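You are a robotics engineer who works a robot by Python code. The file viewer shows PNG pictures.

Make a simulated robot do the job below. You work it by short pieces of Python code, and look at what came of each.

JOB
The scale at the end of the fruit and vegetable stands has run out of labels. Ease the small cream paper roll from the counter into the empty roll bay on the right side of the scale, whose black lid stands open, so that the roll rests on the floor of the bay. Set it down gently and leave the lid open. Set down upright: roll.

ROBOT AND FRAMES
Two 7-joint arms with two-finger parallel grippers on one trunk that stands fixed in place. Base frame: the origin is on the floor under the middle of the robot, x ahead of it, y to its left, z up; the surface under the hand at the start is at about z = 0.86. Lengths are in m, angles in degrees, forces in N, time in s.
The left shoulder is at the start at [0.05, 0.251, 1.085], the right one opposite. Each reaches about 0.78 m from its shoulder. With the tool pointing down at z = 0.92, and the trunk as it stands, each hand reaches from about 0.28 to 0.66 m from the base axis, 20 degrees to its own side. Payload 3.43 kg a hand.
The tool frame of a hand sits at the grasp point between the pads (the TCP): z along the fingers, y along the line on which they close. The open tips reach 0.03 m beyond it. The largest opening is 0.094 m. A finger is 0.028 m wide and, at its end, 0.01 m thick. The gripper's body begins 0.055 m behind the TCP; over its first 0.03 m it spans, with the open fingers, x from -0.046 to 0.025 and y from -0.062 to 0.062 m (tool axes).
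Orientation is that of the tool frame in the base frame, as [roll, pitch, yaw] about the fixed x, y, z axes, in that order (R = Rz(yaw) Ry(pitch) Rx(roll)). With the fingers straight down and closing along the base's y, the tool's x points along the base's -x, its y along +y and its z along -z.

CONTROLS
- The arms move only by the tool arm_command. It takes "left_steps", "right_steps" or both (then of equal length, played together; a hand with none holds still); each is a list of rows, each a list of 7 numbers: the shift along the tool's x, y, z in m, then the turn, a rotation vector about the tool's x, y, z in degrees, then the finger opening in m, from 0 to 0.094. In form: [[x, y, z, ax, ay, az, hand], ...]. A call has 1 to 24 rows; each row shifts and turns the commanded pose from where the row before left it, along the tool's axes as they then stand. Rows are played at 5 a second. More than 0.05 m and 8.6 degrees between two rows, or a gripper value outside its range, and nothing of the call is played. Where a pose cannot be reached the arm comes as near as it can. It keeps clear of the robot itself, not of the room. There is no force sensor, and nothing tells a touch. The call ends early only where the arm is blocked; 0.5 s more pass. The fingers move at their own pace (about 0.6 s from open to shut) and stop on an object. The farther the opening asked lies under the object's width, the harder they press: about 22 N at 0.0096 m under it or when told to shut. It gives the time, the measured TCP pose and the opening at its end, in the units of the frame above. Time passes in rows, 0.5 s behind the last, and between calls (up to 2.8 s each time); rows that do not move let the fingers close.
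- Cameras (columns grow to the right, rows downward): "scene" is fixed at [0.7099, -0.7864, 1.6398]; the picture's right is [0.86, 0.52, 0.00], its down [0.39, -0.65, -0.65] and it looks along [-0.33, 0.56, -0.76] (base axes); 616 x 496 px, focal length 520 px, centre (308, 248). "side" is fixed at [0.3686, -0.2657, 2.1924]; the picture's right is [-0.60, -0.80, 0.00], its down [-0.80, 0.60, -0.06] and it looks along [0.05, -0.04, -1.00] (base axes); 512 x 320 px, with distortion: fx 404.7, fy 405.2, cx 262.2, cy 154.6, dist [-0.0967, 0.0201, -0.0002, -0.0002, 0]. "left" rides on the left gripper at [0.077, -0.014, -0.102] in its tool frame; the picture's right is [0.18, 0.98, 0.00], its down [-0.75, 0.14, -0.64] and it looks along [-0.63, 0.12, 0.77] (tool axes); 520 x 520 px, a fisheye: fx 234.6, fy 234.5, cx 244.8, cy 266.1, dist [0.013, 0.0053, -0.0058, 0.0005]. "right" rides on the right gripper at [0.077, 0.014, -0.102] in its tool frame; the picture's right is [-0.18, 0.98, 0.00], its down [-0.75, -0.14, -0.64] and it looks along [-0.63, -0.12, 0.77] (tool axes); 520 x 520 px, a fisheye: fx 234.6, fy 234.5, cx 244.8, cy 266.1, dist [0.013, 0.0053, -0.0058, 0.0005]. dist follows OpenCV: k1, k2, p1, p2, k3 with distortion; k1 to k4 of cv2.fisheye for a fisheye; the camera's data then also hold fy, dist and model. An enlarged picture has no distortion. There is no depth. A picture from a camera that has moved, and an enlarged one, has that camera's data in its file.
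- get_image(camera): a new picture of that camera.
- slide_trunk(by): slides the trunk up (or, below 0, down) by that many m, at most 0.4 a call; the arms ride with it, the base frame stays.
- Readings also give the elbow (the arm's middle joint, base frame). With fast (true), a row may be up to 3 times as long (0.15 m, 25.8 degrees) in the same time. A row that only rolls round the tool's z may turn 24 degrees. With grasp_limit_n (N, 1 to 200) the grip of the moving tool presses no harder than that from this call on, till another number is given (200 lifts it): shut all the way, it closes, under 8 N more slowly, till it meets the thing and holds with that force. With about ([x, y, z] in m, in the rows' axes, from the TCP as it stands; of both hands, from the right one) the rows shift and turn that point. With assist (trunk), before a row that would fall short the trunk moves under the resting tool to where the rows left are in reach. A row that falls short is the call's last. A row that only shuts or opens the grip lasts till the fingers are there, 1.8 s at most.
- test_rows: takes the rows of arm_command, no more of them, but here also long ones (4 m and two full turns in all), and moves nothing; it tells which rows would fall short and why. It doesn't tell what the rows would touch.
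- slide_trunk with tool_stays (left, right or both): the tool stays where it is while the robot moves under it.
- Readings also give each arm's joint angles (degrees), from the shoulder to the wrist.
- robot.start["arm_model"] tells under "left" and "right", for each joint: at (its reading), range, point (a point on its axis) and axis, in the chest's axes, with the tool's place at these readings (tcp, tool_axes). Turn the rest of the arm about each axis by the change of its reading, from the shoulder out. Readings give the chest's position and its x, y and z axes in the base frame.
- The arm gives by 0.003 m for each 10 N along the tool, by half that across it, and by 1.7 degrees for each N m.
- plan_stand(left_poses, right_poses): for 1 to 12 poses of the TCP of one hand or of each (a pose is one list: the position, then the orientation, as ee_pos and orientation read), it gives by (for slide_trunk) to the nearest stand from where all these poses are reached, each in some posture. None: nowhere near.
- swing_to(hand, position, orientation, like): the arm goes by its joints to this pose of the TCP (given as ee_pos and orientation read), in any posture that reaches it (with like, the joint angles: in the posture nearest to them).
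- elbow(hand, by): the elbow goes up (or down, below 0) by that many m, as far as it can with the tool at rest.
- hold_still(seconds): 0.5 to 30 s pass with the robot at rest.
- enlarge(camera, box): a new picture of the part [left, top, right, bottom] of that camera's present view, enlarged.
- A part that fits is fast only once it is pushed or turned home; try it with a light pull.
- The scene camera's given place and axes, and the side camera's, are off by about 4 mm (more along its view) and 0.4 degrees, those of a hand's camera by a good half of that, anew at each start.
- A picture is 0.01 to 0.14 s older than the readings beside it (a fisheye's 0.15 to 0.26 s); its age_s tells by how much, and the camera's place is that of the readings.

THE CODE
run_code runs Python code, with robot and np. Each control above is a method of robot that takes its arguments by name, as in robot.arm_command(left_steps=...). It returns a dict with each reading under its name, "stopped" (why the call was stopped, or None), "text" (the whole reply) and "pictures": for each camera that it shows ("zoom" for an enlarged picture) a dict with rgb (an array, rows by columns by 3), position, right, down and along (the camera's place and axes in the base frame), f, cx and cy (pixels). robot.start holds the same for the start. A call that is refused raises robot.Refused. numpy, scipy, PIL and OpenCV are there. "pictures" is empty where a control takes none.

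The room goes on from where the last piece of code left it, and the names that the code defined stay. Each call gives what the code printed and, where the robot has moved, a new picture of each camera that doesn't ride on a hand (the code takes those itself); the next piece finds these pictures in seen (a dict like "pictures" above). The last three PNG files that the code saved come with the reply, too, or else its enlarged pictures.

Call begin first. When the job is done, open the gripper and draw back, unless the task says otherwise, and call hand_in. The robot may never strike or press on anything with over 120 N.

Request:
begin()

```text
The code runs in /workdir/runs/start0.
time_s: 0.0
left_ee_pos: [0.3378, -0.045, 1.1873]
left_orientation: [-180.0, 0.0, 180.0]
left_grip_width: 0.094
left_joint angles: [122.0, -4.3, -70.1, 68.7, -63.7, 115.2, -95.3]
left_elbow: [0.2963, 0.2085, 1.2483]
right_ee_pos: [0.3208, -0.3763, 1.1684]
right_orientation: [180.0, 0.0, -180.0]
right_grip_width: 0.094
right_joint angles: [-1.3, 125.5, 30.3, 100.5, -48.0, 106.2, -153.0]
right_elbow: [0.0738, -0.4876, 1.2664]
trunk travel left (down, up): [-0.3, 0.132]
chest position: [0.0003, -0.0008, 1.0839]
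chest axes: [[1.0, 0.0, 0.0], [0.0, 1.0, 0.0], [0.0, 0.0, 1.0]]
at 0 s; pictures: scene, side
```

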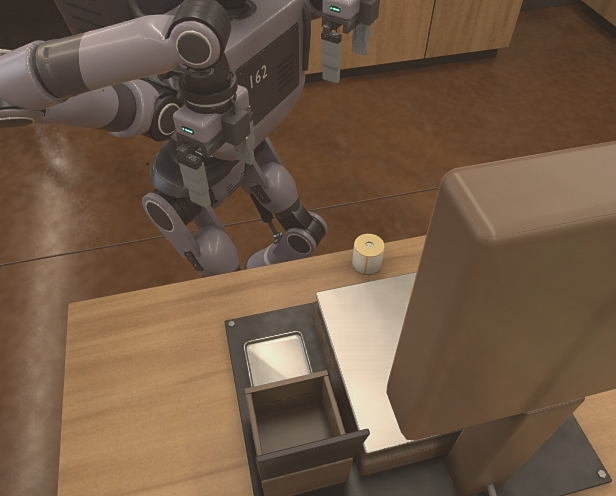

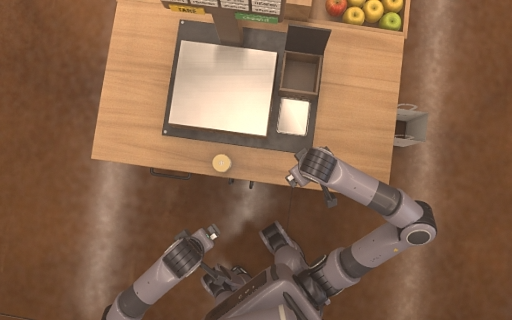

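```python
from PIL import Image
import cv2
print(robot.start.keys())
for k,v in robot.start.items():
    if k not in('pictures',): print(k, v if k!='text' else '')
def save(p,name):
    Image.fromarray(p['rgb']).save(name)
def info(p): return {k:v for k,v in p.items() if k!='rgb'}
for k,p in robot.start['pictures'].items(): print(k,info(p))
a=robot.enlarge(camera='scene',box=[210,300,400,496]); z1=a['pictures']['zoom']; print(info(z1))
a=robot.enlarge(camera='scene',box=[330,215,410,295]); z2=a['pictures']['zoom']; print(info(z2))
a=robot.enlarge(camera='side',box=[180,10,360,190]); z3=a['pictures']['zoom']; print(info(z3))
save(z1,'a.png');save(z2,'b.png');save(z3,'c.png')
```

```text
dict_keys(['stopped', 'text', 'time_s', 'left_ee_pos', 'left_orientation', 'left_grip_width', 'left_joint angles', 'left_elbow', 'right_ee_pos', 'right_orientation', 'right_grip_width', 'right_joint angles', 'right_elbow', 'trunk travel left (down, up)', 'chest position', 'chest axes', 'pictures', 'arm_model'])
stopped None
text 
time_s 0.0
left_ee_pos [0.3378, -0.045, 1.1873]
left_orientation [-180.0, 0.0, 180.0]
left_grip_width 0.094
left_joint angles [122.0, -4.3, -70.1, 68.7, -63.7, 115.2, -95.3]
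left_elbow [0.2963, 0.2085, 1.2483]
right_ee_pos [0.3208, -0.3763, 1.1684]
right_orientation [180.0, 0.0, -180.0]
right_grip_width 0.094
right_joint angles [-1.3, 125.5, 30.3, 100.5, -48.0, 106.2, -153.0]
right_elbow [0.0738, -0.4876, 1.2664]
trunk travel left (down, up) [-0.3, 0.132]
chest position [0.0003, -0.0008, 1.0839]
chest axes [[1.0, 0.0, 0.0], [0.0, 1.0, 0.0], [0.0, 0.0, 1.0]]
arm_model {'left': {'at': [121.97, -4.3, -70.15, 68.71, -63.69, 115.16, -95.31], 'range': [[-66.0, 170.0], [-23.0, 147.0], [-147.0, 147.0], [2.0, 144.0], [-164.0, 164.0], [-115.0, 115.0], [-172.0, 172.0]], 'point': [[0.05, 0.1867, 0.0], [0.05, 0.2511, 0.0], [0.1255, 0.2444, 0.0471], [0.297, 0.2101, 0.1621], [0.3222, 0.1324, 0.2094], [0.3386, -0.044, 0.2927], [0.3386, -0.0441, 0.2377]], 'axis': [[0.0, -1.0, 0.0], [-0.5295, 0.0, 0.8483], [-0.8459, 0.075, -0.528], [0.4764, -0.3387, -0.8114], [-0.0839, 0.9011, -0.4253], [0.9957, 0.0925, -0.0003], [0.0002, 0.0002, 1.0]], 'slides': [False, False, False, False, False, False, False], 'tcp': [0.3386, -0.0441, 0.1027], 'tool_axes': [[-1.0, -0.0001, 0.0002], [-0.0001, 1.0, -0.0002], [-0.0002, -0.0002, -1.0]]}, 'right': {'at': [-1.29, 125.52, 30.34, 100.5, -47.98, 106.19, -152.97], 'range': [[-66.0, 170.0], [-23.0, 147.0], [-147.0, 147.0], [2.0, 144.0], [-164.0, 164.0], [-115.0, 115.0], [-172.0, 172.0]], 'point': [[0.05, -0.1867, 0.0], [0.05, -0.2511, 0.0], [0.0512, -0.3238, 0.0519], [0.0713, -0.4875, 0.1807], [0.1536, -0.4621, 0.2193], [0.321, -0.3766, 0.274], [0.321, -0.3765, 0.219]], 'axis': [[0.0, -1.0, 0.0], [-0.9997, 0.0, 0.0225], [0.0131, -0.8139, 0.5809], [-0.4892, 0.5014, 0.7136], [0.8551, 0.437, 0.2792], [-0.4552, 0.8904, 0.0003], [0.0001, 0.0004, -1.0]], 'slides': [False, False, False, False, False, False, False], 'tcp': [0.3211, -0.3765,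 0.084], 'tool_axes': [[-1.0, -0.0007, -0.0001], [-0.0007, 1.0, 0.0004], [0.0001, 0.0004, -1.0]]}}
scene {'position': array([ 0.7099, -0.7864,  1.6398]), 'right': array([0.8565, 0.5162, 0.    ]), 'down': array([ 0.393 , -0.652 , -0.6484]), 'along': array([-0.3347,  0.5553, -0.7613]), 'f': 520.2, 'cx': 308.0, 'cy': 248.0, 'age_s': 0.03}
right {'position': array([ 0.2447, -0.3623,  1.2709]), 'right': array([0.1839, 0.9829, 0.0011]), 'down': array([ 0.7529, -0.1415,  0.6426]), 'along': array([ 0.6319, -0.1174, -0.7662]), 'f': 234.6, 'cx': 244.8, 'cy': 266.1, 'fy': 234.5, 'dist': array([ 0.013 ,  0.0053, -0.0058,  0.0005]), 'model': 'fisheye', 'age_s': 0.237}
left {'position': array([ 0.2606, -0.0593,  1.2904]), 'right': array([-1.865e-01,  9.825e-01, -1.000e-04]), 'down': array([0.7536, 0.1431, 0.6416]), 'along': array([ 0.6303,  0.1196, -0.7671]), 'f': 234.6, 'cx': 244.8, 'cy': 266.1, 'fy': 234.5, 'dist': array([ 0.013 ,  0.0053, -0.0058,  0.0005]), 'model': 'fisheye', 'age_s': 0.203}
side {'position': array([ 0.3686, -0.2657,  2.1924]), 'right': array([-0.6041, -0.7969,  0.    ]), 'down': array([-0.7954,  0.603 , -0.062 ]), 'along': array([ 0.0494, -0.0375, -0.9981]), 'f': 404.7, 'cx': 262.2, 'cy': 154.6, 'fy': 405.2, 'dist': array([-0.0967,  0.0201, -0.0002, -0.0002,  0.    ]), 'model': 'radial', 'age_s': 0.035}
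{'position': array([ 0.7099, -0.7864,  1.6398]), 'right': array([0.8565, 0.5162, 0.    ]), 'down': array([ 0.393 , -0.652 , -0.6484]), 'along': array([-0.3347,  0.5553, -0.7613]), 'f': 1316.4, 'cx': 315.6, 'cy': -131.6, 'age_s': 0.03}
{'position': array([ 0.7099, -0.7864,  1.6398]), 'right': array([0.8565, 0.5162, 0.    ]), 'down': array([ 0.393 , -0.652 , -0.6484]), 'along': array([-0.3347,  0.5553, -0.7613]), 'f': 3225.3, 'cx': -76.4, 'cy': 204.6, 'age_s': 0.03}
{'position': array([ 0.3686, -0.2657,  2.1924]), 'right': array([-0.6041, -0.7969,  0.    ]), 'down': array([-0.7954,  0.603 , -0.062 ]), 'along': array([ 0.0494, -0.0375, -0.9981]), 'f': 709.0, 'cx': 241.8, 'cy': 257.6, 'age_s': 0.035}
at 0 s; pictures: a.png, b.png, c.png
```

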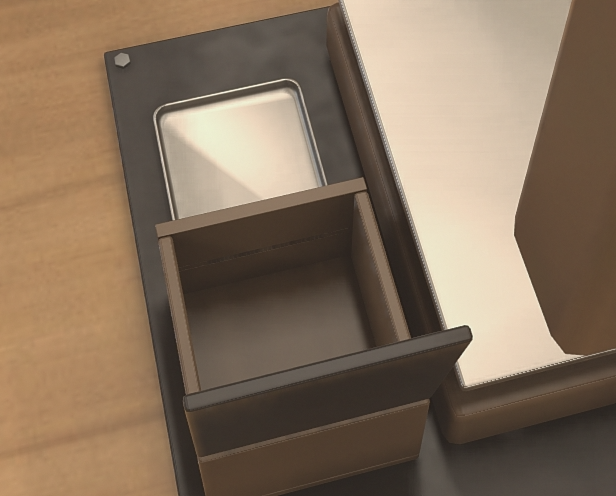

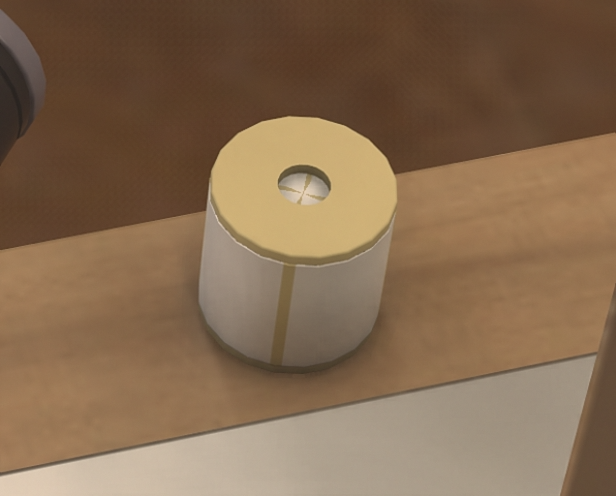

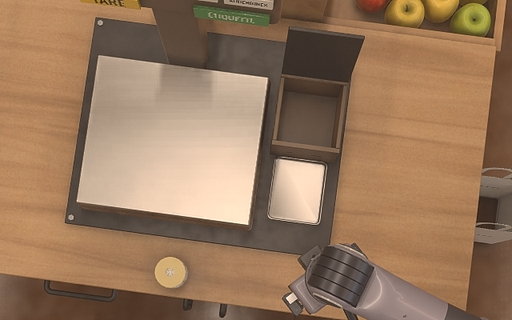

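```python
a=robot.enlarge(camera='side',box=[260,15,350,115]); z4=a['pictures']['zoom']; print(info(z4))
save(z4,'a.png')
pr=robot.get_image(camera='right')['pictures']['right']; save(pr,'b.png')
pl=robot.get_image(camera='left')['pictures']['left']; save(pl,'c.png')
```

```text
{'position': array([ 0.3686, -0.2657,  2.1924]), 'right': array([-0.6041, -0.7969,  0.    ]), 'down': array([-0.7954,  0.603 , -0.062 ]), 'along': array([ 0.0494, -0.0375, -0.9981]), 'f': 1268.3, 'cx': 119.5, 'cy': 444.1, 'age_s': 0.035}
at 0 s; pictures: a.png, b.png, c.png
```

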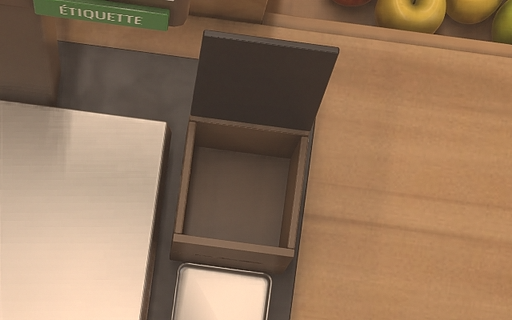

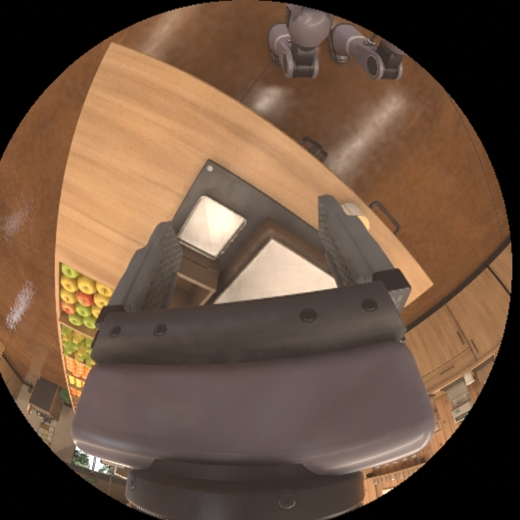

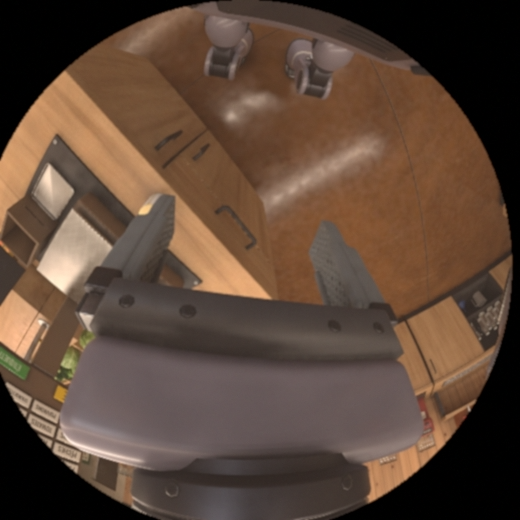

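```python
from scipy.spatial.transform import Rotation as Rot
def ray(p,u,v):
    m=p.get('model'); f=p['f']; fy=p.get('fy',f)
    K=np.array([[f,0,p['cx']],[0,fy,p['cy']],[0,0,1.]])
    if m=='fisheye': x,y=cv2.fisheye.undistortPoints(np.array([[[u,v]]],float),K,np.array(p['dist'],float)).ravel()
    elif m=='radial': x,y=cv2.undistortPoints(np.array([[[u,v]]],float),K,np.array(p['dist'],float)).ravel()
    else: x,y=(u-p['cx'])/f,(v-p['cy'])/fy
    d=x*p['right']+y*p['down']+p['along']
    return np.array(p['position']),d/np.linalg.norm(d)
def tri(*obs):
    A=np.zeros((3,3));b=np.zeros(3);rs=[ray(*o) for o in obs]
    for o,d in rs:
        M=np.eye(3)-np.outer(d,d);A+=M;b+=M@o
    X=np.linalg.solve(A,b)
    return X.round(4),[round(float(np.linalg.norm(np.cross(X-o,d))),4) for o,d in rs]
def onz(p,u,v,z):
    o,d=ray(p,u,v);return (o+d*(z-o[2])/d[2]).round(4)
def proj(p,X):
    X=np.atleast_2d(np.array(X,float))-p['position']
    c=np.stack([X@p['right'],X@p['down'],X@p['along']],1)
    m=p.get('model'); f=p['f']; fy=p.get('fy',f)
    K=np.array([[f,0,p['cx']],[0,fy,p['cy']],[0,0,1.]])
    if m=='fisheye': return cv2.fisheye.projectPoints(c[None],np.zeros(3),np.zeros(3),K,np.array(p['dist'],float))[0].reshape(-1,2)
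    return cv2.projectPoints(c,np.zeros(3),np.zeros(3),K,np.array(p.get('dist',np.zeros(5)),float))[0].reshape(-1,2)
print('roll top',tri((z2,304,186),(z3,171,272)))
print('bay front right top outer',tri((z1,156,225),(z4,294,258)))
print('bay front left top outer',tri((z1,365,177),(z4,172,242)))
print('lid top right',tri((z1,186,402),(z4,340,48)))
print('lid top left',tri((z1,470,329),(z4,204,31)))
print('bolt',tri((z1,122,60),(pr,209,168)))
print('plat corner',tri((z1,465,388),(z4,167,122)))
print('floor fl',tri((z1,352,257),(pr,0,0)))
for n,u,v in[('FL',184,233),('FR',281,247),('BL',196,147),('BR',290,158)]: print(n,onz(z4,u,v,.87),onz(z4,u,v,.89))
print(onz(z1,352,257,.87),onz(z1,352,257,.89))
```

```text
roll top (array([ 0.4867, -0.1971,  0.9204]), [0.0011, 0.0011])
bay front right top outer (array([ 0.4712, -0.5584,  0.965 ]), [0.0005, 0.0005])
bay front left top outer (array([ 0.5553, -0.4735,  0.9639]), [0.0014, 0.0014])
lid top right (array([ 0.579 , -0.6646,  1.1219]), [0.0006, 0.0006])
lid top left (array([ 0.6608, -0.5814,  1.12  ]), [0.0021, 0.0021])
bolt (array([ 0.3465, -0.4424,  0.8714]), [0.0017, 0.0017])
plat corner (array([ 0.6558, -0.5447,  0.9528]), [0.0017, 0.0017])
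floor fl (array([ 0.4388, -0.4609,  1.2093]), [0.2223, 0.2223])
FL [ 0.5708 -0.5045  0.87  ] [ 0.5678 -0.5009  0.89  ]
FR [ 0.4971 -0.577   0.87  ] [ 0.4952 -0.5723  0.89  ]
BL [ 0.6365 -0.5707  0.87  ] [ 0.6325 -0.566   0.89  ]
BR [ 0.567  -0.6428  0.87  ] [ 0.564  -0.6371  0.89  ]
[ 0.5523 -0.4817  0.87  ] [ 0.5564 -0.4896  0.89  ]
at 0 s; pictures: none, as the robot has not moved
```

```python
sc=robot.start['pictures']['scene']
for n,u,v in[('in FL',353,194),('in FR',173,238)]: print(n,onz(z1,u,v,.964))
for n,u,v in[('in FL',183,233),('in FR',287,248),('in BL',196,123),('in BR',301,137)]: print(n,onz(z4,u,v,.964))
print('display',tri((sc,388,390),(z4,188,25)))
print('roll dia', np.linalg.norm(onz(z2,211,184,.9204)-onz(z2,397,192,.9204)))
print('roll bottom', onz(z2,289,372,.86),onz(z2,302,263,.92))
def Rtool(az,lean,roll=0):
    # az: heading of lean (fingers point toward az), closing line perpendicular
    R0=Rot.from_euler('xyz',[180,0,180],degrees=True)
    return Rot.from_euler('z',az,degrees=True)*Rot.from_euler('y',-lean,degrees=True)*R0*Rot.from_euler('z',roll,degrees=True)
print(Rtool(-45,20).as_matrix().round(3))
for lean in (0,10,15,20,25,30):
    e=Rtool(-45,lean).as_euler('xyz',degrees=True).tolist()
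    for z in (0.94,1.05):
        try:
            r=robot.plan_stand(right_poses=[[0.565,-0.565,z]+e]); print(lean,z,r['text'])
        except Exception as ex: print(lean,z,ex)
```

```text
in FL [ 0.5536 -0.4867  0.964 ]
in FR [ 0.4827 -0.5598  0.964 ]
in FL [ 0.5571 -0.4868  0.964 ]
in FR [ 0.4837 -0.5589  0.964 ]
in BL [ 0.6366 -0.5636  0.964 ]
in BR [ 0.563  -0.6375  0.964 ]
display (array([ 0.6615, -0.5581,  1.1701]), [0.0006, 0.0006])
roll dia 0.054571512714968747
roll bottom [ 0.4968 -0.2175  0.86  ] [ 0.4984 -0.2239  0.92  ]
[[-0.664  0.707  0.242]
 [ 0.664  0.707 -0.242]
 [-0.342  0.    -0.94 ]]
0 0.94 by: None
0 1.05 by: None
10 0.94 by: None
10 1.05 by: None
15 0.94 by: 0.0
15 1.05 by: 0.1
20 0.94 by: 0.0
20 1.05 by: 0.1
25 0.94 by: 0.0
25 1.05 by: 0.1
30 0.94 by: 0.0
30 1.05 by: 0.1
at 0 s; pictures: scene, side
```

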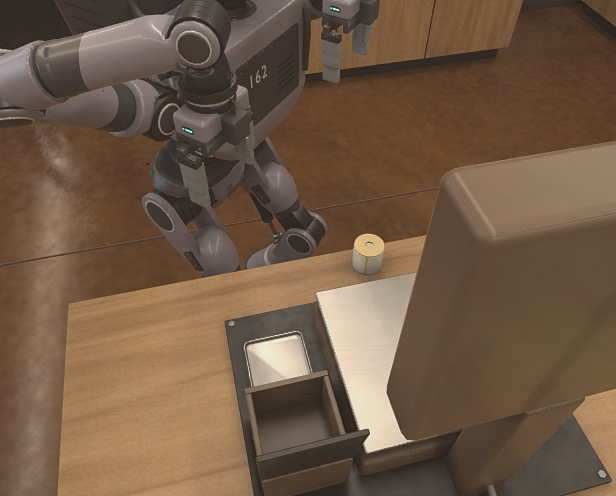

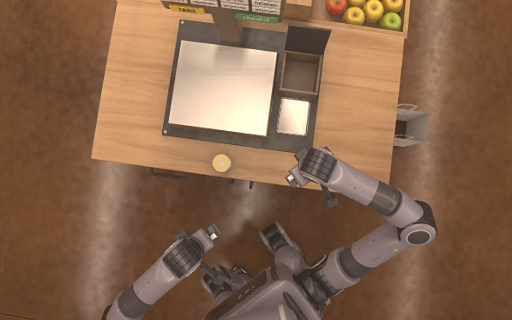

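```python
S={'r':robot.start}
def cur():
    r=S['r']; return np.array(r['right_ee_pos']),Rot.from_euler('xyz',r['right_orientation'],degrees=True)
def rows_to(P,R,g,step=0.03,astep=6,start=None):
    p0,R0=start or cur(); P=np.array(P,float)
    rv=(R0.inv()*R).as_rotvec()
    n=int(max(1,np.ceil(np.linalg.norm(P-p0)/step),np.ceil(np.degrees(np.linalg.norm(rv))/astep)))
    rows=[]
    for i in range(n):
        Ri=R0*Rot.from_rotvec(rv*i/n)
        rows.append(list(Ri.inv().apply((P-p0)/n))+list(np.degrees(rv/n))+[g])
    return [[float(x) for x in r] for r in rows]
def show(r):
    print({k:r[k] for k in('time_s','stopped','right_ee_pos','right_orientation','right_grip_width','right_joint angles','right_elbow','chest position')})
def go(P,R,g,step=0.03,astep=6,**kw):
    rows=rows_to(P,R,g,step,astep)
    for i in range(0,len(rows),24):
        r=robot.arm_command(right_steps=rows[i:i+24],**kw); S['r']=r
        if r['stopped']: print(r['text']); break
    show(r); return r
def test(P,R,g=0.094,start=None):
    print(robot.test_rows(right_steps=rows_to(P,R,g,0.05,8,start))['text'])
def cam(name='right',fn=None):
    p=robot.get_image(camera=name)['pictures'][name]
    if fn: save(p,fn)
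    return p
def zoom(name,box,fn=None):
    p=robot.enlarge(camera=name,box=box)['pictures']['zoom']
    if fn: save(p,fn)
    return p
r=robot.slide_trunk(by=0.08);S['r']=r;show(r)
test([0.53,-0.53,1.08],Rtool(-45,20))
for z in (0.92,1.05):
  for lean in (20,25):
    print(z,lean);test([0.56,-0.562,z],Rtool(-45,lean))
test([0.487,-0.197,0.91],Rtool(-20,20))
```

```text
{'time_s': 1.6, 'stopped': None, 'right_ee_pos': [0.3209, -0.3773, 1.2476], 'right_orientation': [180.0, 0.0, -180.0], 'right_grip_width': 0.094, 'right_joint angles': [-1.3, 125.5, 30.4, 100.5, -48.0, 106.2, -153.0], 'right_elbow': [0.071, -0.4895, 1.3435], 'chest position': [0.0004, 0.0004, 1.1633]}
every row is in reach
0.92 20
every row is in reach
0.92 25
every row is in reach
1.05 20
every row is in reach
1.05 25
every row is in reach
right hand would fall short: row 9 (row 9: joint 1, 2 at its end (1 is at the shoulder); short by 0.025 m and 2.0 degrees; another posture of the arm reaches the last pose; with assist the robot looks for a place from which the rows are in reach)
at 2 s; pictures: scene, side
```

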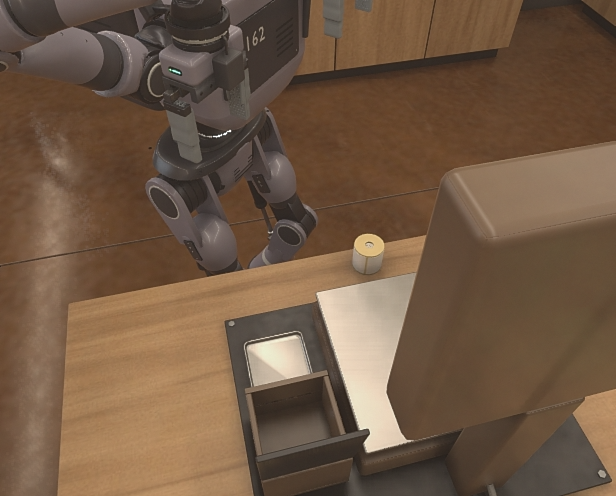

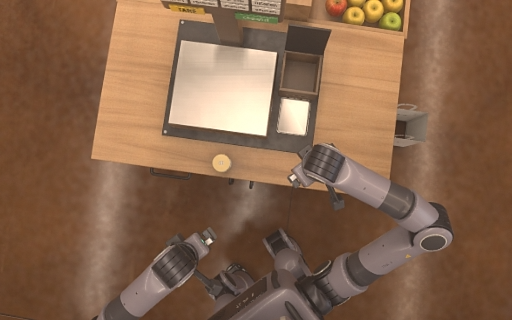

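```python
go([0.47,-0.47,1.10],Rtool(-45,20),0.094)
h1=cam('right','a.png')
go([0.52,-0.52,1.06],Rtool(-45,20),0.094)
h2=cam('right','b.png')
h2z=zoom('right',[150,170,350,330],'c.png')
```

```text
{'time_s': 3.8, 'stopped': None, 'right_ee_pos': [0.4703, -0.4698, 1.1007], 'right_orientation': [-179.9, 20.1, 135.2], 'right_grip_width': 0.094, 'right_joint angles': [-24.4, 128.3, 18.3, 94.2, -74.4, 68.7, -114.9], 'right_elbow': [0.1472, -0.4803, 1.3287], 'chest position': [0.0003, 0.0006, 1.1633]}
{'time_s': 4.9, 'stopped': None, 'right_ee_pos': [0.5191, -0.5194, 1.0604], 'right_orientation': [179.8, 19.8, 135.0], 'right_grip_width': 0.094, 'right_joint angles': [-40.5, 129.8, 22.3, 76.6, -70.8, 62.5, -125.6], 'right_elbow': [0.1882, -0.4753, 1.2985], 'chest position': [0.0001, 0.0005, 1.1633]}
at 5 s; pictures: scene, side, a.png, b.png, c.png
```

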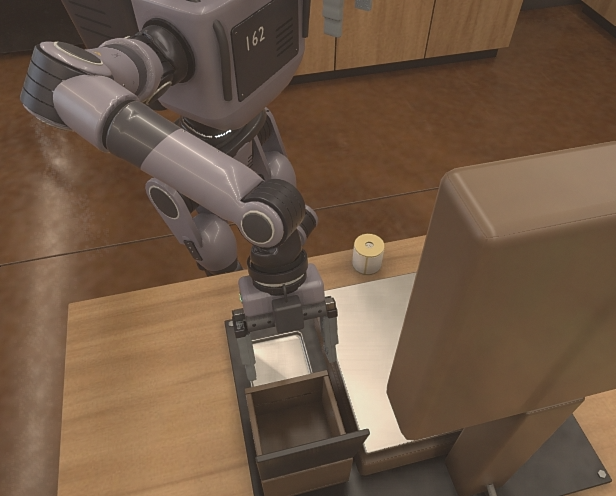

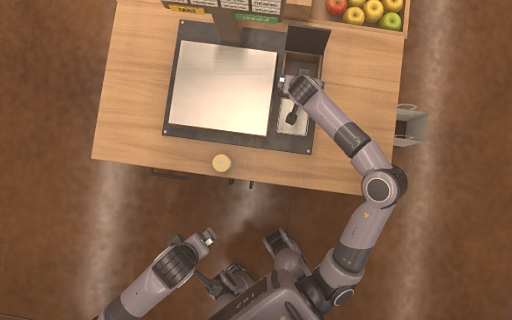

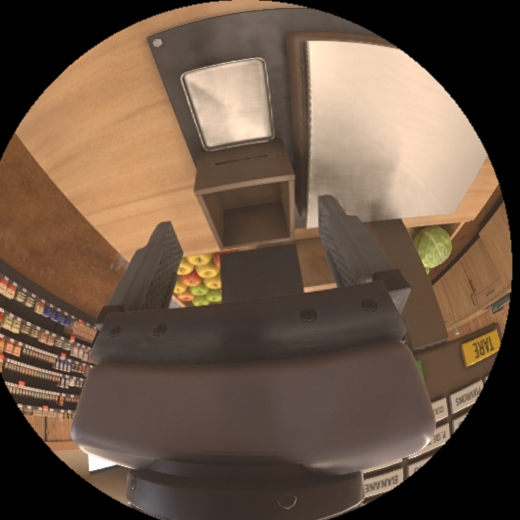

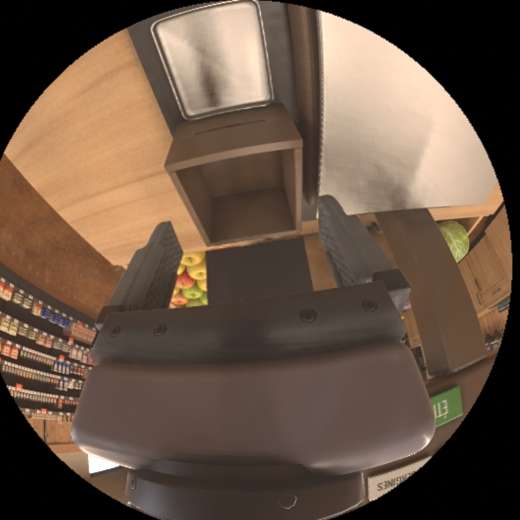

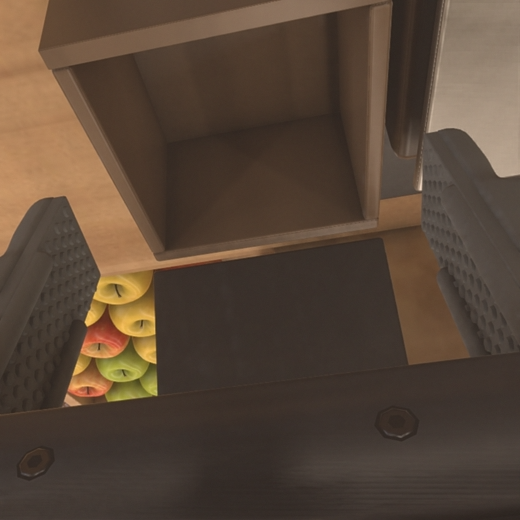

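```python
print(info(h2z))
print('BL top',tri((h2z,365,220),(z4,196,123)), onz(h2z,365,220,.964))
print('BR top',tri((h2z,166,250),(z4,301,137)), onz(h2z,166,250,.964))
print('FR top',tri((h2z,72,67),(z4,287,248),(z1,173,238)), onz(h2z,72,67,.964))
print('FL top',tri((h2z,370,6),(z4,183,233),(z1,353,194)), onz(h2z,370,6,.964))
print('BL floor',tri((h2z,338,113),(z4,196,147)))
print('BR floor',tri((h2z,168,143),(z4,290,158)))
for z in (.87,.875,.88,.885,.89): print(z,onz(h2z,338,113,z),onz(h2z,168,143,z))
q=zoom('scene',[210,260,370,420],'a.png')
```

```text
{'position': array([ 0.4548, -0.4336,  1.1298]), 'right': array([0.8176, 0.5718, 0.0667]), 'down': array([ 0.2454, -0.451 ,  0.8581]), 'along': array([ 0.5208, -0.6853, -0.509 ]), 'f': 540.1, 'cx': 244.4, 'cy': 304.9, 'age_s': 0.224}
BL top (array([ 0.6375, -0.5661,  0.9574]), [0.001, 0.001]) [ 0.63   -0.5619  0.964 ]
BR top (array([ 0.5635, -0.6402,  0.9562]), [0.0008, 0.0008]) [ 0.558  -0.6313  0.964 ]
FR top (array([ 0.4829, -0.5589,  0.9613]), [0.0009, 0.0012, 0.0011]) [ 0.4825 -0.5558  0.964 ]
FL top (array([ 0.5549, -0.4864,  0.9633]), [0.0012, 0.0023, 0.0014]) [ 0.5533 -0.4854  0.964 ]
BL floor (array([ 0.6354, -0.5683,  0.8775]), [0.0008, 0.0008])
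BR floor (array([ 0.5657, -0.6426,  0.8723]), [0.001, 0.001])
0.87 [ 0.6411 -0.5715  0.87  ] [ 0.5659 -0.6449  0.87  ]
0.875 [ 0.6375 -0.5689  0.875 ] [ 0.5637 -0.6409  0.875 ]
0.88 [ 0.6339 -0.5662  0.88  ] [ 0.5616 -0.6368  0.88  ]
0.885 [ 0.6303 -0.5636  0.885 ] [ 0.5594 -0.6327  0.885 ]
0.89 [ 0.6267 -0.5609  0.89  ] [ 0.5573 -0.6287  0.89  ]
at 5 s; pictures: a.png
```

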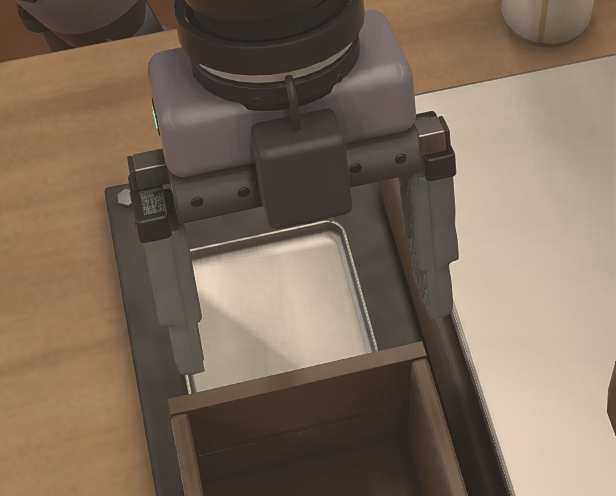

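```python
go([0.45,-0.42,1.08],Rtool(-35,20),0.094)
rows=[[0,0.04,0,0,0,0,0.094]]*4
print(robot.test_rows(left_steps=rows)['text'])
r=robot.arm_command(left_steps=rows);S['r']=r;print(r['left_ee_pos'],r['stopped'])
for az in (-30,-15,0,15,30):
    R=Rtool(az,20)
    p1=np.array([0.487,-0.197,0.92])-R.apply([0,0,0.1])
    rows=rows_to(p1,R,.094,.05,8)+rows_to([0.487,-0.197,0.92],R,.094,.05,8,(p1,R))
    print(az,len(rows),robot.test_rows(right_steps=rows)['text'])
```

```text
{'time_s': 6.3, 'stopped': None, 'right_ee_pos': [0.451, -0.42, 1.081], 'right_orientation': [179.9, 20.4, 144.7], 'right_grip_width': 0.094, 'right_joint angles': [-21.7, 127.5, 17.6, 106.5, -77.7, 64.2, -112.8], 'right_elbow': [0.1345, -0.484, 1.3285], 'chest position': [0.0002, 0.0005, 1.1633]}
every row is in reach
[0.3391, 0.1155, 1.2674] None
-30 8 right hand would fall short: row 6, 7, 8 (row 6: joint 1, 2 at its end (1 is at the shoulder); short by 0.006 m and 0.0 degrees; another posture of the arm reaches the last pose; with assist the robot looks for a place from which the rows are in reach)
-15 8 right hand would fall short: row 8 (row 8: joint 1, 2 at its end (1 is at the shoulder); short by 0.023 m and 0.0 degrees; another posture of the arm reaches the last pose; with assist the robot looks for a place from which the rows are in reach)
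0 8 every row is in reach
15 10 every row is in reach
30 12 every row is in reach
at 7 s; pictures: scene, side
```

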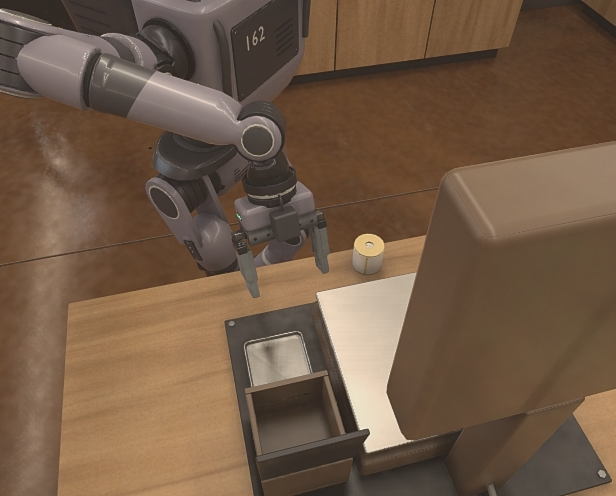

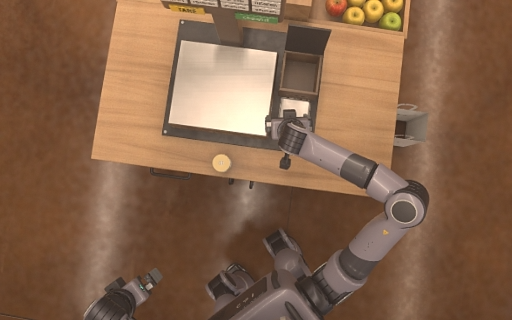

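```python
RP=Rtool(10,20)
go([0.44,-0.205,1.05],RP,0.094)
g1=cam('right')
go([0.46,-0.202,0.995],RP,0.094,step=0.02)
g2=cam('right','a.png')
g2z=zoom('right',[170,100,350,280],'b.png');print(info(g2z))
```

```text
{'time_s': 9.7, 'stopped': None, 'right_ee_pos': [0.4397, -0.2038, 1.0479], 'right_orientation': [-179.6, 19.7, -169.8], 'right_grip_width': 0.094, 'right_joint angles': [-42.7, 139.1, 45.5, 118.5, -80.5, 55.8, -123.2], 'right_elbow': [0.2199, -0.4314, 1.3253], 'chest position': [-0.0007, -0.0, 1.164]}
{'time_s': 10.7, 'stopped': None, 'right_ee_pos': [0.4587, -0.2021, 0.9927], 'right_orientation': [179.5, 20.1, -170.1], 'right_grip_width': 0.094, 'right_joint angles': [-50.4, 142.4, 42.2, 115.2, -87.8, 48.2, -119.7], 'right_elbow': [0.2468, -0.4215, 1.3103], 'chest position': [-0.0006, -0.0, 1.164]}
{'position': array([ 0.3524, -0.207 ,  1.0631]), 'right': array([-5.000e-04,  9.976e-01,  6.960e-02]), 'down': array([ 0.5054, -0.0598,  0.8608]), 'along': array([ 0.8629,  0.0356, -0.5042]), 'f': 526.3, 'cx': 210.6, 'cy': 486.4, 'age_s': 0.217}
at 11 s; pictures: scene, side, a.png, b.png
```

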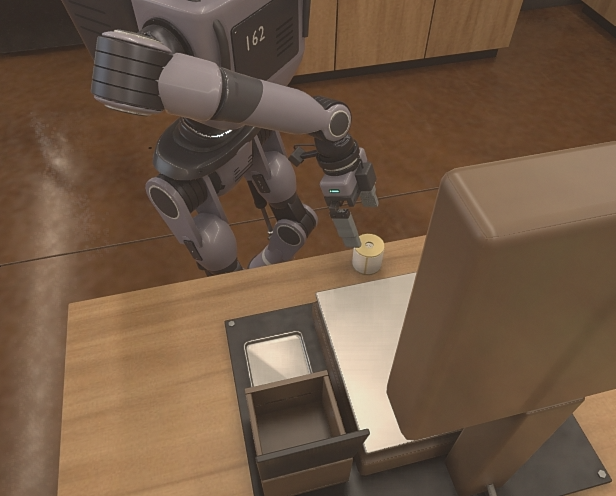

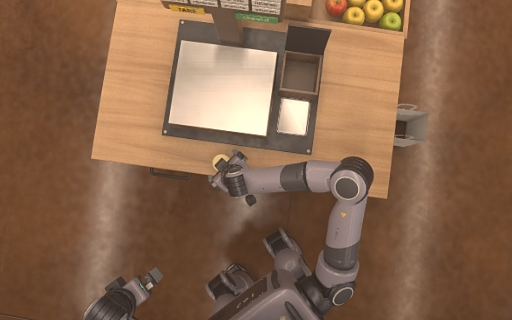

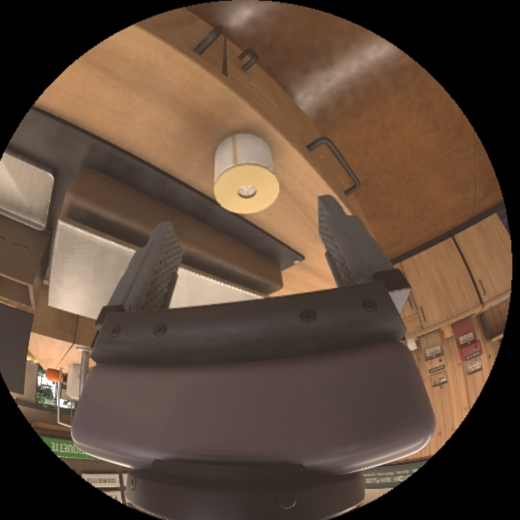

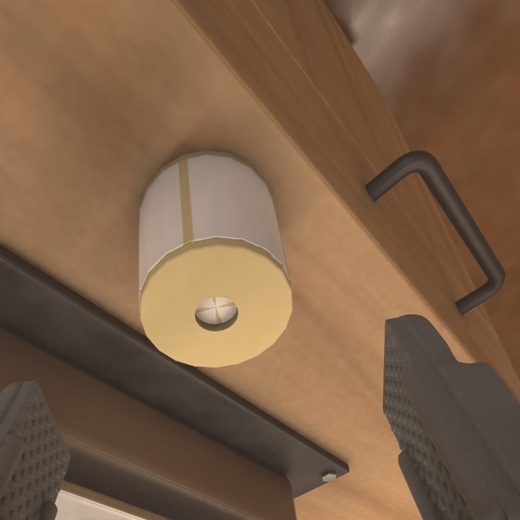

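```python
print(tri((g2z,216.5,314),(z2,304,186),(z3,171,272)))
print(tri((g2z,216.5,314),(z2,304,186)))
for z in (.915,.918,.92,.922): print(z,onz(g2z,216.5,314,z),np.linalg.norm(onz(g2z,140,305,z)-onz(g2z,293,305,z)))
from PIL import ImageDraw
def circ(c,r,z): 
    t=np.linspace(0,2*np.pi,40); return np.stack([c[0]+r*np.cos(t),c[1]+r*np.sin(t),z+0*t],1)
def over(p,sets,fn):
    im=Image.fromarray(p['rgb']).copy();d=ImageDraw.Draw(im)
    for X in sets:
        for u,v in proj(p,X): d.ellipse([u-1,v-1,u+1,v+1],fill='red')
    im.save(fn)
c=onz(g2z,216.5,314,.919)
over(g2z,[circ(c,.027,.919),circ(c,.027,.86)],'a.png')
over(z2,[circ(c,.027,.919),circ(c,.027,.86)],'b.png')
```

```text
(array([ 0.4857, -0.195 ,  0.9154]), [0.0018, 0.0016, 0.0027])
(array([ 0.4841, -0.1941,  0.9153]), [0.0005, 0.0005])
0.915 [ 0.4839 -0.1945  0.915 ] 0.05409473172130538
0.918 [ 0.4812 -0.1947  0.918 ] 0.05299669801034778
0.92 [ 0.4795 -0.1949  0.92  ] 0.05229196879062788
0.922 [ 0.4777 -0.1951  0.922 ] 0.05149339763503667
at 11 s; pictures: a.png, b.png
```

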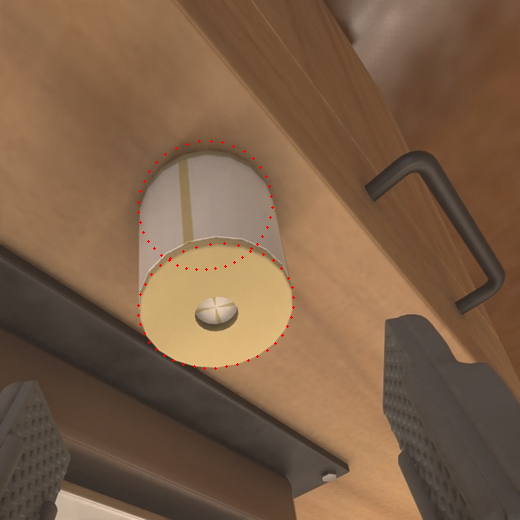

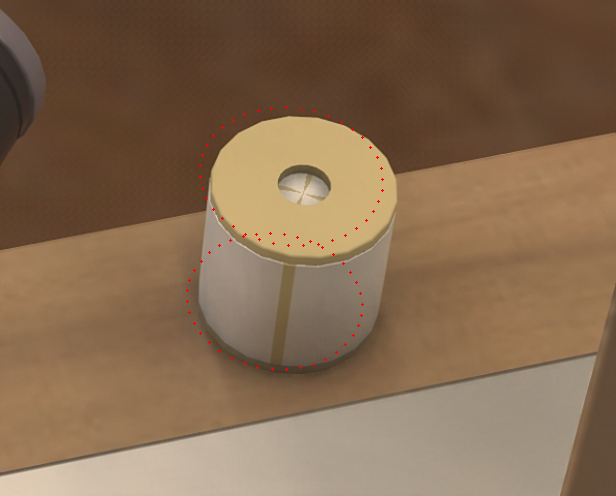

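```python
c=np.array([0.484,-0.1945])
for zb in (.858,.86,.862,.865): print(zb,np.linalg.norm(onz(g2z,205,151,zb)[:2]-c),np.linalg.norm(onz(z2,289,372,zb)[:2]-onz(z2,304,186,.9153)[:2]))
hd=np.array([np.cos(np.radians(10)),np.sin(np.radians(10))])
G=np.r_[c-0.004*hd,0.917]
test(G,RP)
go(G+[-0.008,-0.001,0.035],RP,0.094,step=0.015)
go(G,RP,0.094,step=0.01)
g3=cam('right','a.png')
q=zoom('scene',[310,180,420,290],'b.png')
```

```text
0.858 0.026300760445279896 0.025588278566562424
0.86 0.027301648301888286 0.027106456795383635
0.862 0.028404401067440216 0.028668100739323486
0.865 0.02990601946097138 0.030991934434623458
every row is in reach
{'time_s': 11.7, 'stopped': None, 'right_ee_pos': [0.4743, -0.1962, 0.9544], 'right_orientation': [-180.0, 20.1, -170.0], 'right_grip_width': 0.094, 'right_joint angles': [-57.3, 146.0, 41.4, 111.3, -93.7, 44.6, -115.7], 'right_elbow': [0.2751, -0.406, 1.2896], 'chest position': [-0.0009, 0.0006, 1.1648]}
{'time_s': 12.8, 'stopped': None, 'right_ee_pos': [0.479, -0.1958, 0.9176], 'right_orientation': [-180.0, 20.1, -170.0], 'right_grip_width': 0.094, 'right_joint angles': [-63.7, 146.9, 41.8, 108.8, -99.9, 42.9, -112.3], 'right_elbow': [0.2848, -0.4021, 1.2655], 'chest position': [0.0003, 0.0001, 1.165]}
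at 13 s; pictures: scene, side, a.png, b.png
```

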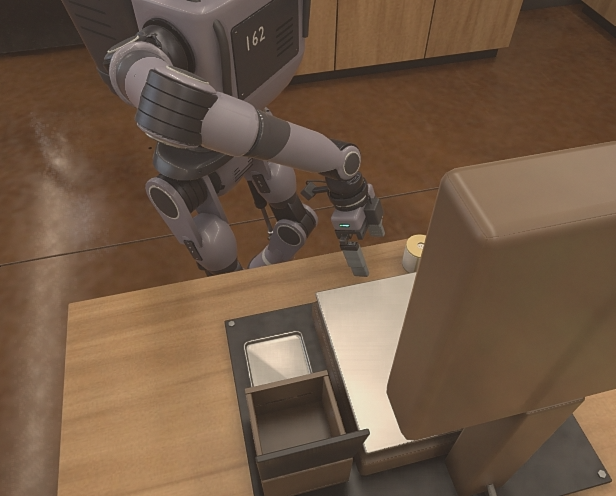

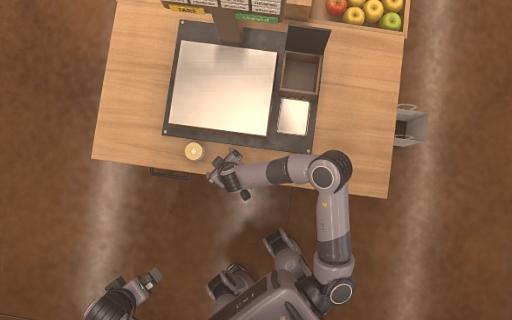

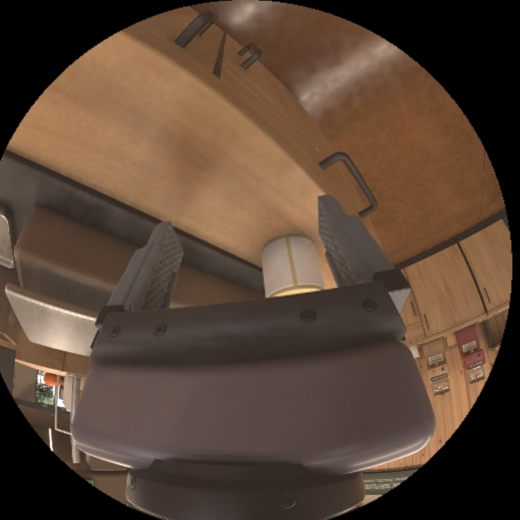

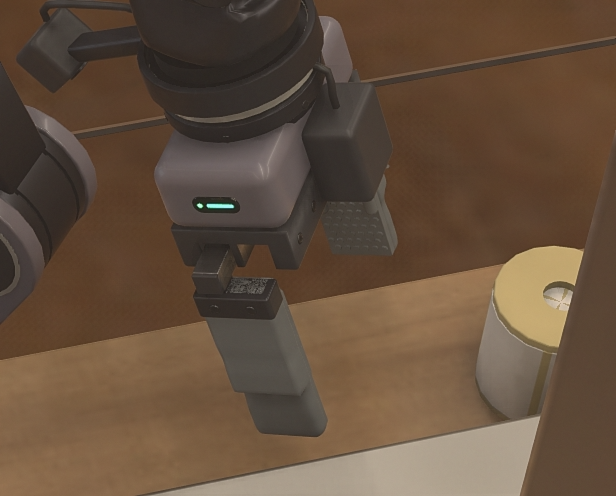

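```python
s1=zoom('side',[160,115,250,185])
go(G+[-0.01,0,0.08],RP,0.094,step=0.015)
r=robot.hold_still(seconds=1.5);S['r']=r
s2=zoom('side',[160,115,250,185],'a.png')
print('diff',np.abs(s1['rgb'].astype(float)-s2['rgb']).mean());save(s1,'c.png')
g4=cam('right','b.png')
```

```text
{'time_s': 14.4, 'stopped': None, 'right_ee_pos': [0.4691, -0.1949, 0.9972], 'right_orientation': [-179.8, 19.8, -170.1], 'right_grip_width': 0.094, 'right_joint angles': [-53.3, 143.4, 46.0, 112.1, -87.3, 51.2, -120.7], 'right_elbow': [0.2559, -0.4175, 1.3005], 'chest position': [0.0003, 0.0001, 1.1647]}
diff 4.248175048828125
at 16 s; pictures: scene, side, a.png, c.png, b.png
```

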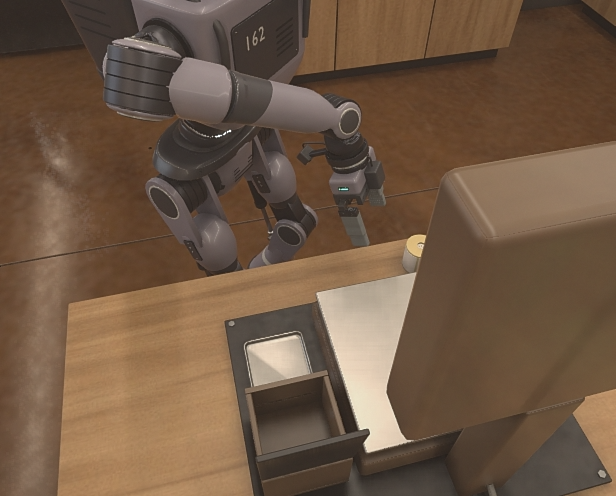

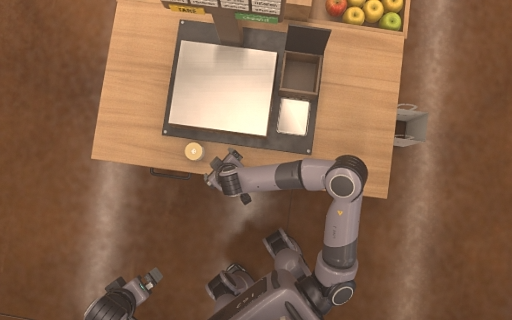

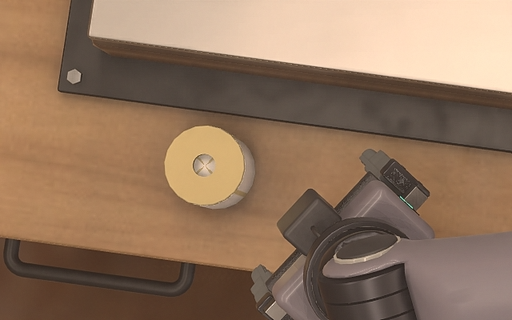

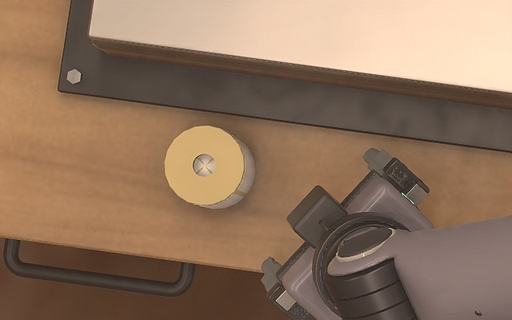

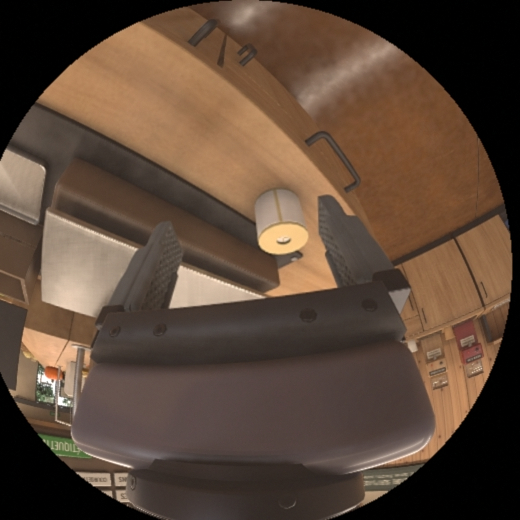

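```python
cs=onz(s2,203.5,165,.9153); off=np.r_[c,.9153]-onz(z3,171,272,.9153)
print(cs,cs+off,onz(g4,283.5,241,.9153))
c2=(cs+off)[:2]
for az in (0,10,20):
    R=Rtool(az,20); print(az); test(np.r_[c2,0.917],R)
G=np.r_[c2-0.004*hd,0.917]
go(G+[-0.018,-0.003,0.075],RP,0.094,step=0.02)
g5=cam('right','a.png')
g5z=zoom('right',[170,100,350,280],'b.png')
```

```text
[ 0.5726 -0.1463  0.9153] [ 0.5684 -0.1445  0.9153] [ 0.5698 -0.1465  0.9153]
0
right hand would fall short: row 2, 3 (row 2: joint 1, 2 at its end (1 is at the shoulder); short by 0.04 m and 3.0 degrees; another posture of the arm reaches the last pose; with assist the robot looks for a place from which the rows are in reach)
10
right hand would fall short: row 2, 3 (row 2: joint 1, 2 at its end (1 is at the shoulder); short by 0.036 m and 0.0 degrees; another posture of the arm reaches the last pose; with assist the robot looks for a place from which the rows are in reach)
20
right hand would fall short: row 2, 3 (row 2: joint 1, 2 at its end (1 is at the shoulder); short by 0.034 m and 2.0 degrees; another posture of the arm reaches the last pose; with assist the robot looks for a place from which the rows are in reach)
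{'time_s': 17.0, 'stopped': None, 'right_ee_pos': [0.5192, -0.1654, 0.9952], 'right_orientation': [-179.9, 20.1, -170.1], 'right_grip_width': 0.094, 'right_joint angles': [-66.0, 147.1, 59.2, 99.0, -89.2, 58.3, -124.8], 'right_elbow': [0.2923, -0.397, 1.26], 'chest position': [-0.0001, 0.0004, 1.1645]}
at 17 s; pictures: scene, side, a.png, b.png
```

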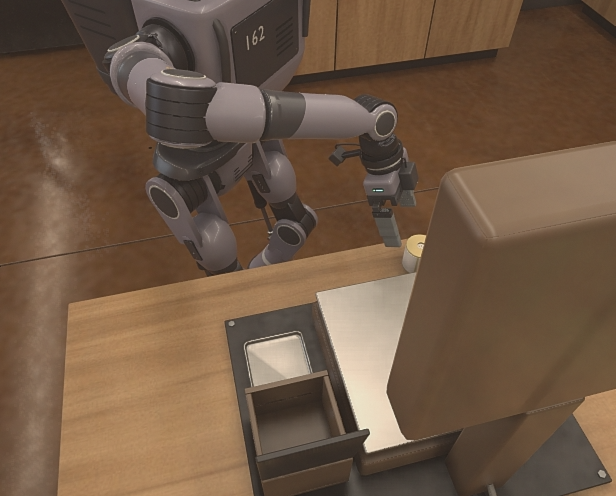

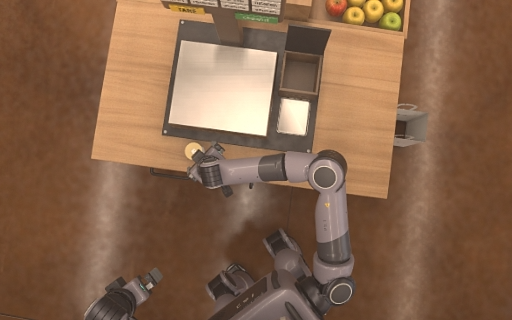

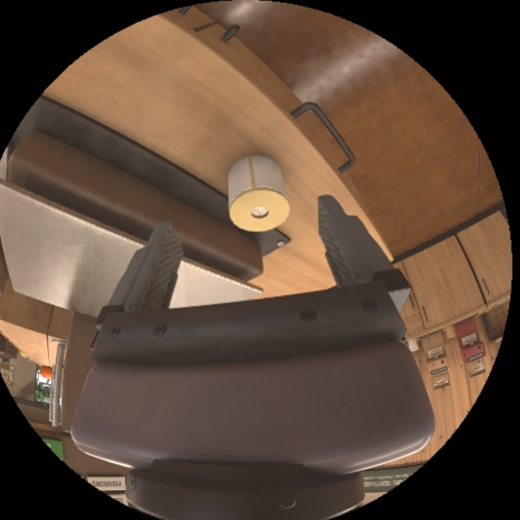

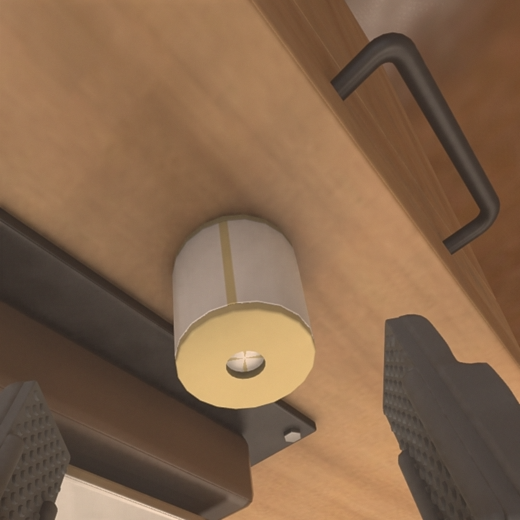

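```python
print('roll',onz(g5z,245.5,364.5,.9153))
from scipy.optimize import least_squares
M=robot.start['arm_model']['right']
at=np.array(M['at']);rng=np.array(M['range']);pts=np.array(M['point']);axs=np.array(M['axis']);axs=axs/np.linalg.norm(axs,axis=1)[:,None]
def fk(q,cz):
    R=np.eye(3);t=np.zeros(3);P=[]
    for i in range(7):
        P.append(R@pts[i]+t)
        Ri=Rot.from_rotvec(axs[i]*np.radians(q[i]-at[i])).as_matrix()
        t=R@(pts[i]-Ri@pts[i])+t;R=R@Ri
    o=np.array([0,0,cz])
    return R@np.array(M['tcp'])+t+o,Rot.from_matrix(R@np.array(M['tool_axes']).T),np.array(P)+o
p,R,P=fk(S['r']['right_joint angles'],1.1645);print(p,R.as_euler('xyz',degrees=True),P[3])
def ik(P,R,cz,q0):
    def f(q):
        p,Rq,_=fk(q,cz); return np.r_[(p-P)*100,(R.inv()*Rq).as_rotvec()*20,(q-q0)*1e-4]
    s=least_squares(f,np.clip(q0,rng[:,0]+6,rng[:,1]-6),bounds=(rng[:,0]+5,rng[:,1]-5))
    return s.x,np.linalg.norm(s.fun[:6])
rs=np.random.RandomState(0)
for name,P,R in(('pick',G,RP),('place',np.array([.557,-.559,.93]),Rtool(-45,20))):
  for cz in (1.165,):
    print(name,cz)
    for k in range(12):
        q,e=ik(P,R,cz,rs.uniform(rng[:,0],rng[:,1]))
        if e<0.05: print(q.round(0),fk(q,cz)[2][3].round(3))
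for cz in (1.165,1.12,1.08,1.04):
    q,e=ik(G,RP,cz,np.array(S['r']['right_joint angles']));print(cz,q.round(0),round(e,3))
```

```text
roll [ 0.5699 -0.1481  0.9153]
[ 0.51811075 -0.16611134  0.99353134] [-179.96711165   20.00253022 -170.1028634 ] [ 0.29096751 -0.39838995  1.26057916]
pick 1.165
[  75.   28.  -80.   83. -117.   76. -135.] [ 0.312 -0.376  1.097]
[  97.   26. -115.   83.  -97.   56. -128.] [ 0.325 -0.364  1.193]
[ 50.  15. -39.  83.  33. -97.  26.] [ 0.283 -0.315  0.99 ]
[  40.  -18.    3.   83.  -15. -102.   -9.] [ 0.246 -0.16   0.959]
[  70.   27.  -73.   83. -122.   80. -137.] [ 0.308 -0.371  1.077]
[  40.  -18.    3.   83.  -15. -102.   -9.] [ 0.246 -0.16   0.959]
[  49.   13.  -36.   83. -150.   98. -156.] [ 0.28  -0.307  0.984]
[ 51.  16. -41.  83.  34. -96.  27.] [ 0.285 -0.319  0.994]
place 1.165
[  51.   38.   -7.   57. -159.   92. -152.] [ 0.246 -0.431  1.03 ]
[ 77.   2.  79.  57. 112.  73. 167.] [ 0.34  -0.28   1.101]
[ 87.   1.  97.  57.  94.  63. 165.] [ 0.346 -0.279  1.146]
[ 60.  52. -44.  57.  50. -82.  41.] [ 0.226 -0.476  1.08 ]
[ 55.  17.  31.  57. -20. -92.   6.] [ 0.291 -0.349  1.019]
[ 51.  39. -10.  57.  24. -91.  30.] [ 0.243 -0.436  1.033]
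[ 108.   50. -142.   57.  -74.   52. -132.] [ 0.245 -0.472  1.213]
[ 99.   6. 121.  57.  68.  50. 167.] [ 0.342 -0.298  1.202]
[ 50.  32.   3.  57.  11. -93.  23.] [ 0.256 -0.412  1.02 ]
1.165 [ -61.  142.   42.  105.  -94.   33. -124.] 8.95
1.12 [ -61.  142.   49.  103.  -90.   40. -128.] 7.151
1.08 [ -61.  142.   55.  101.  -87.   47. -130.] 5.953
1.04 [ -61.  142.   61.   98.  -84.   54. -132.] 5.141
at 17 s; pictures: none, as the robot has not moved
```

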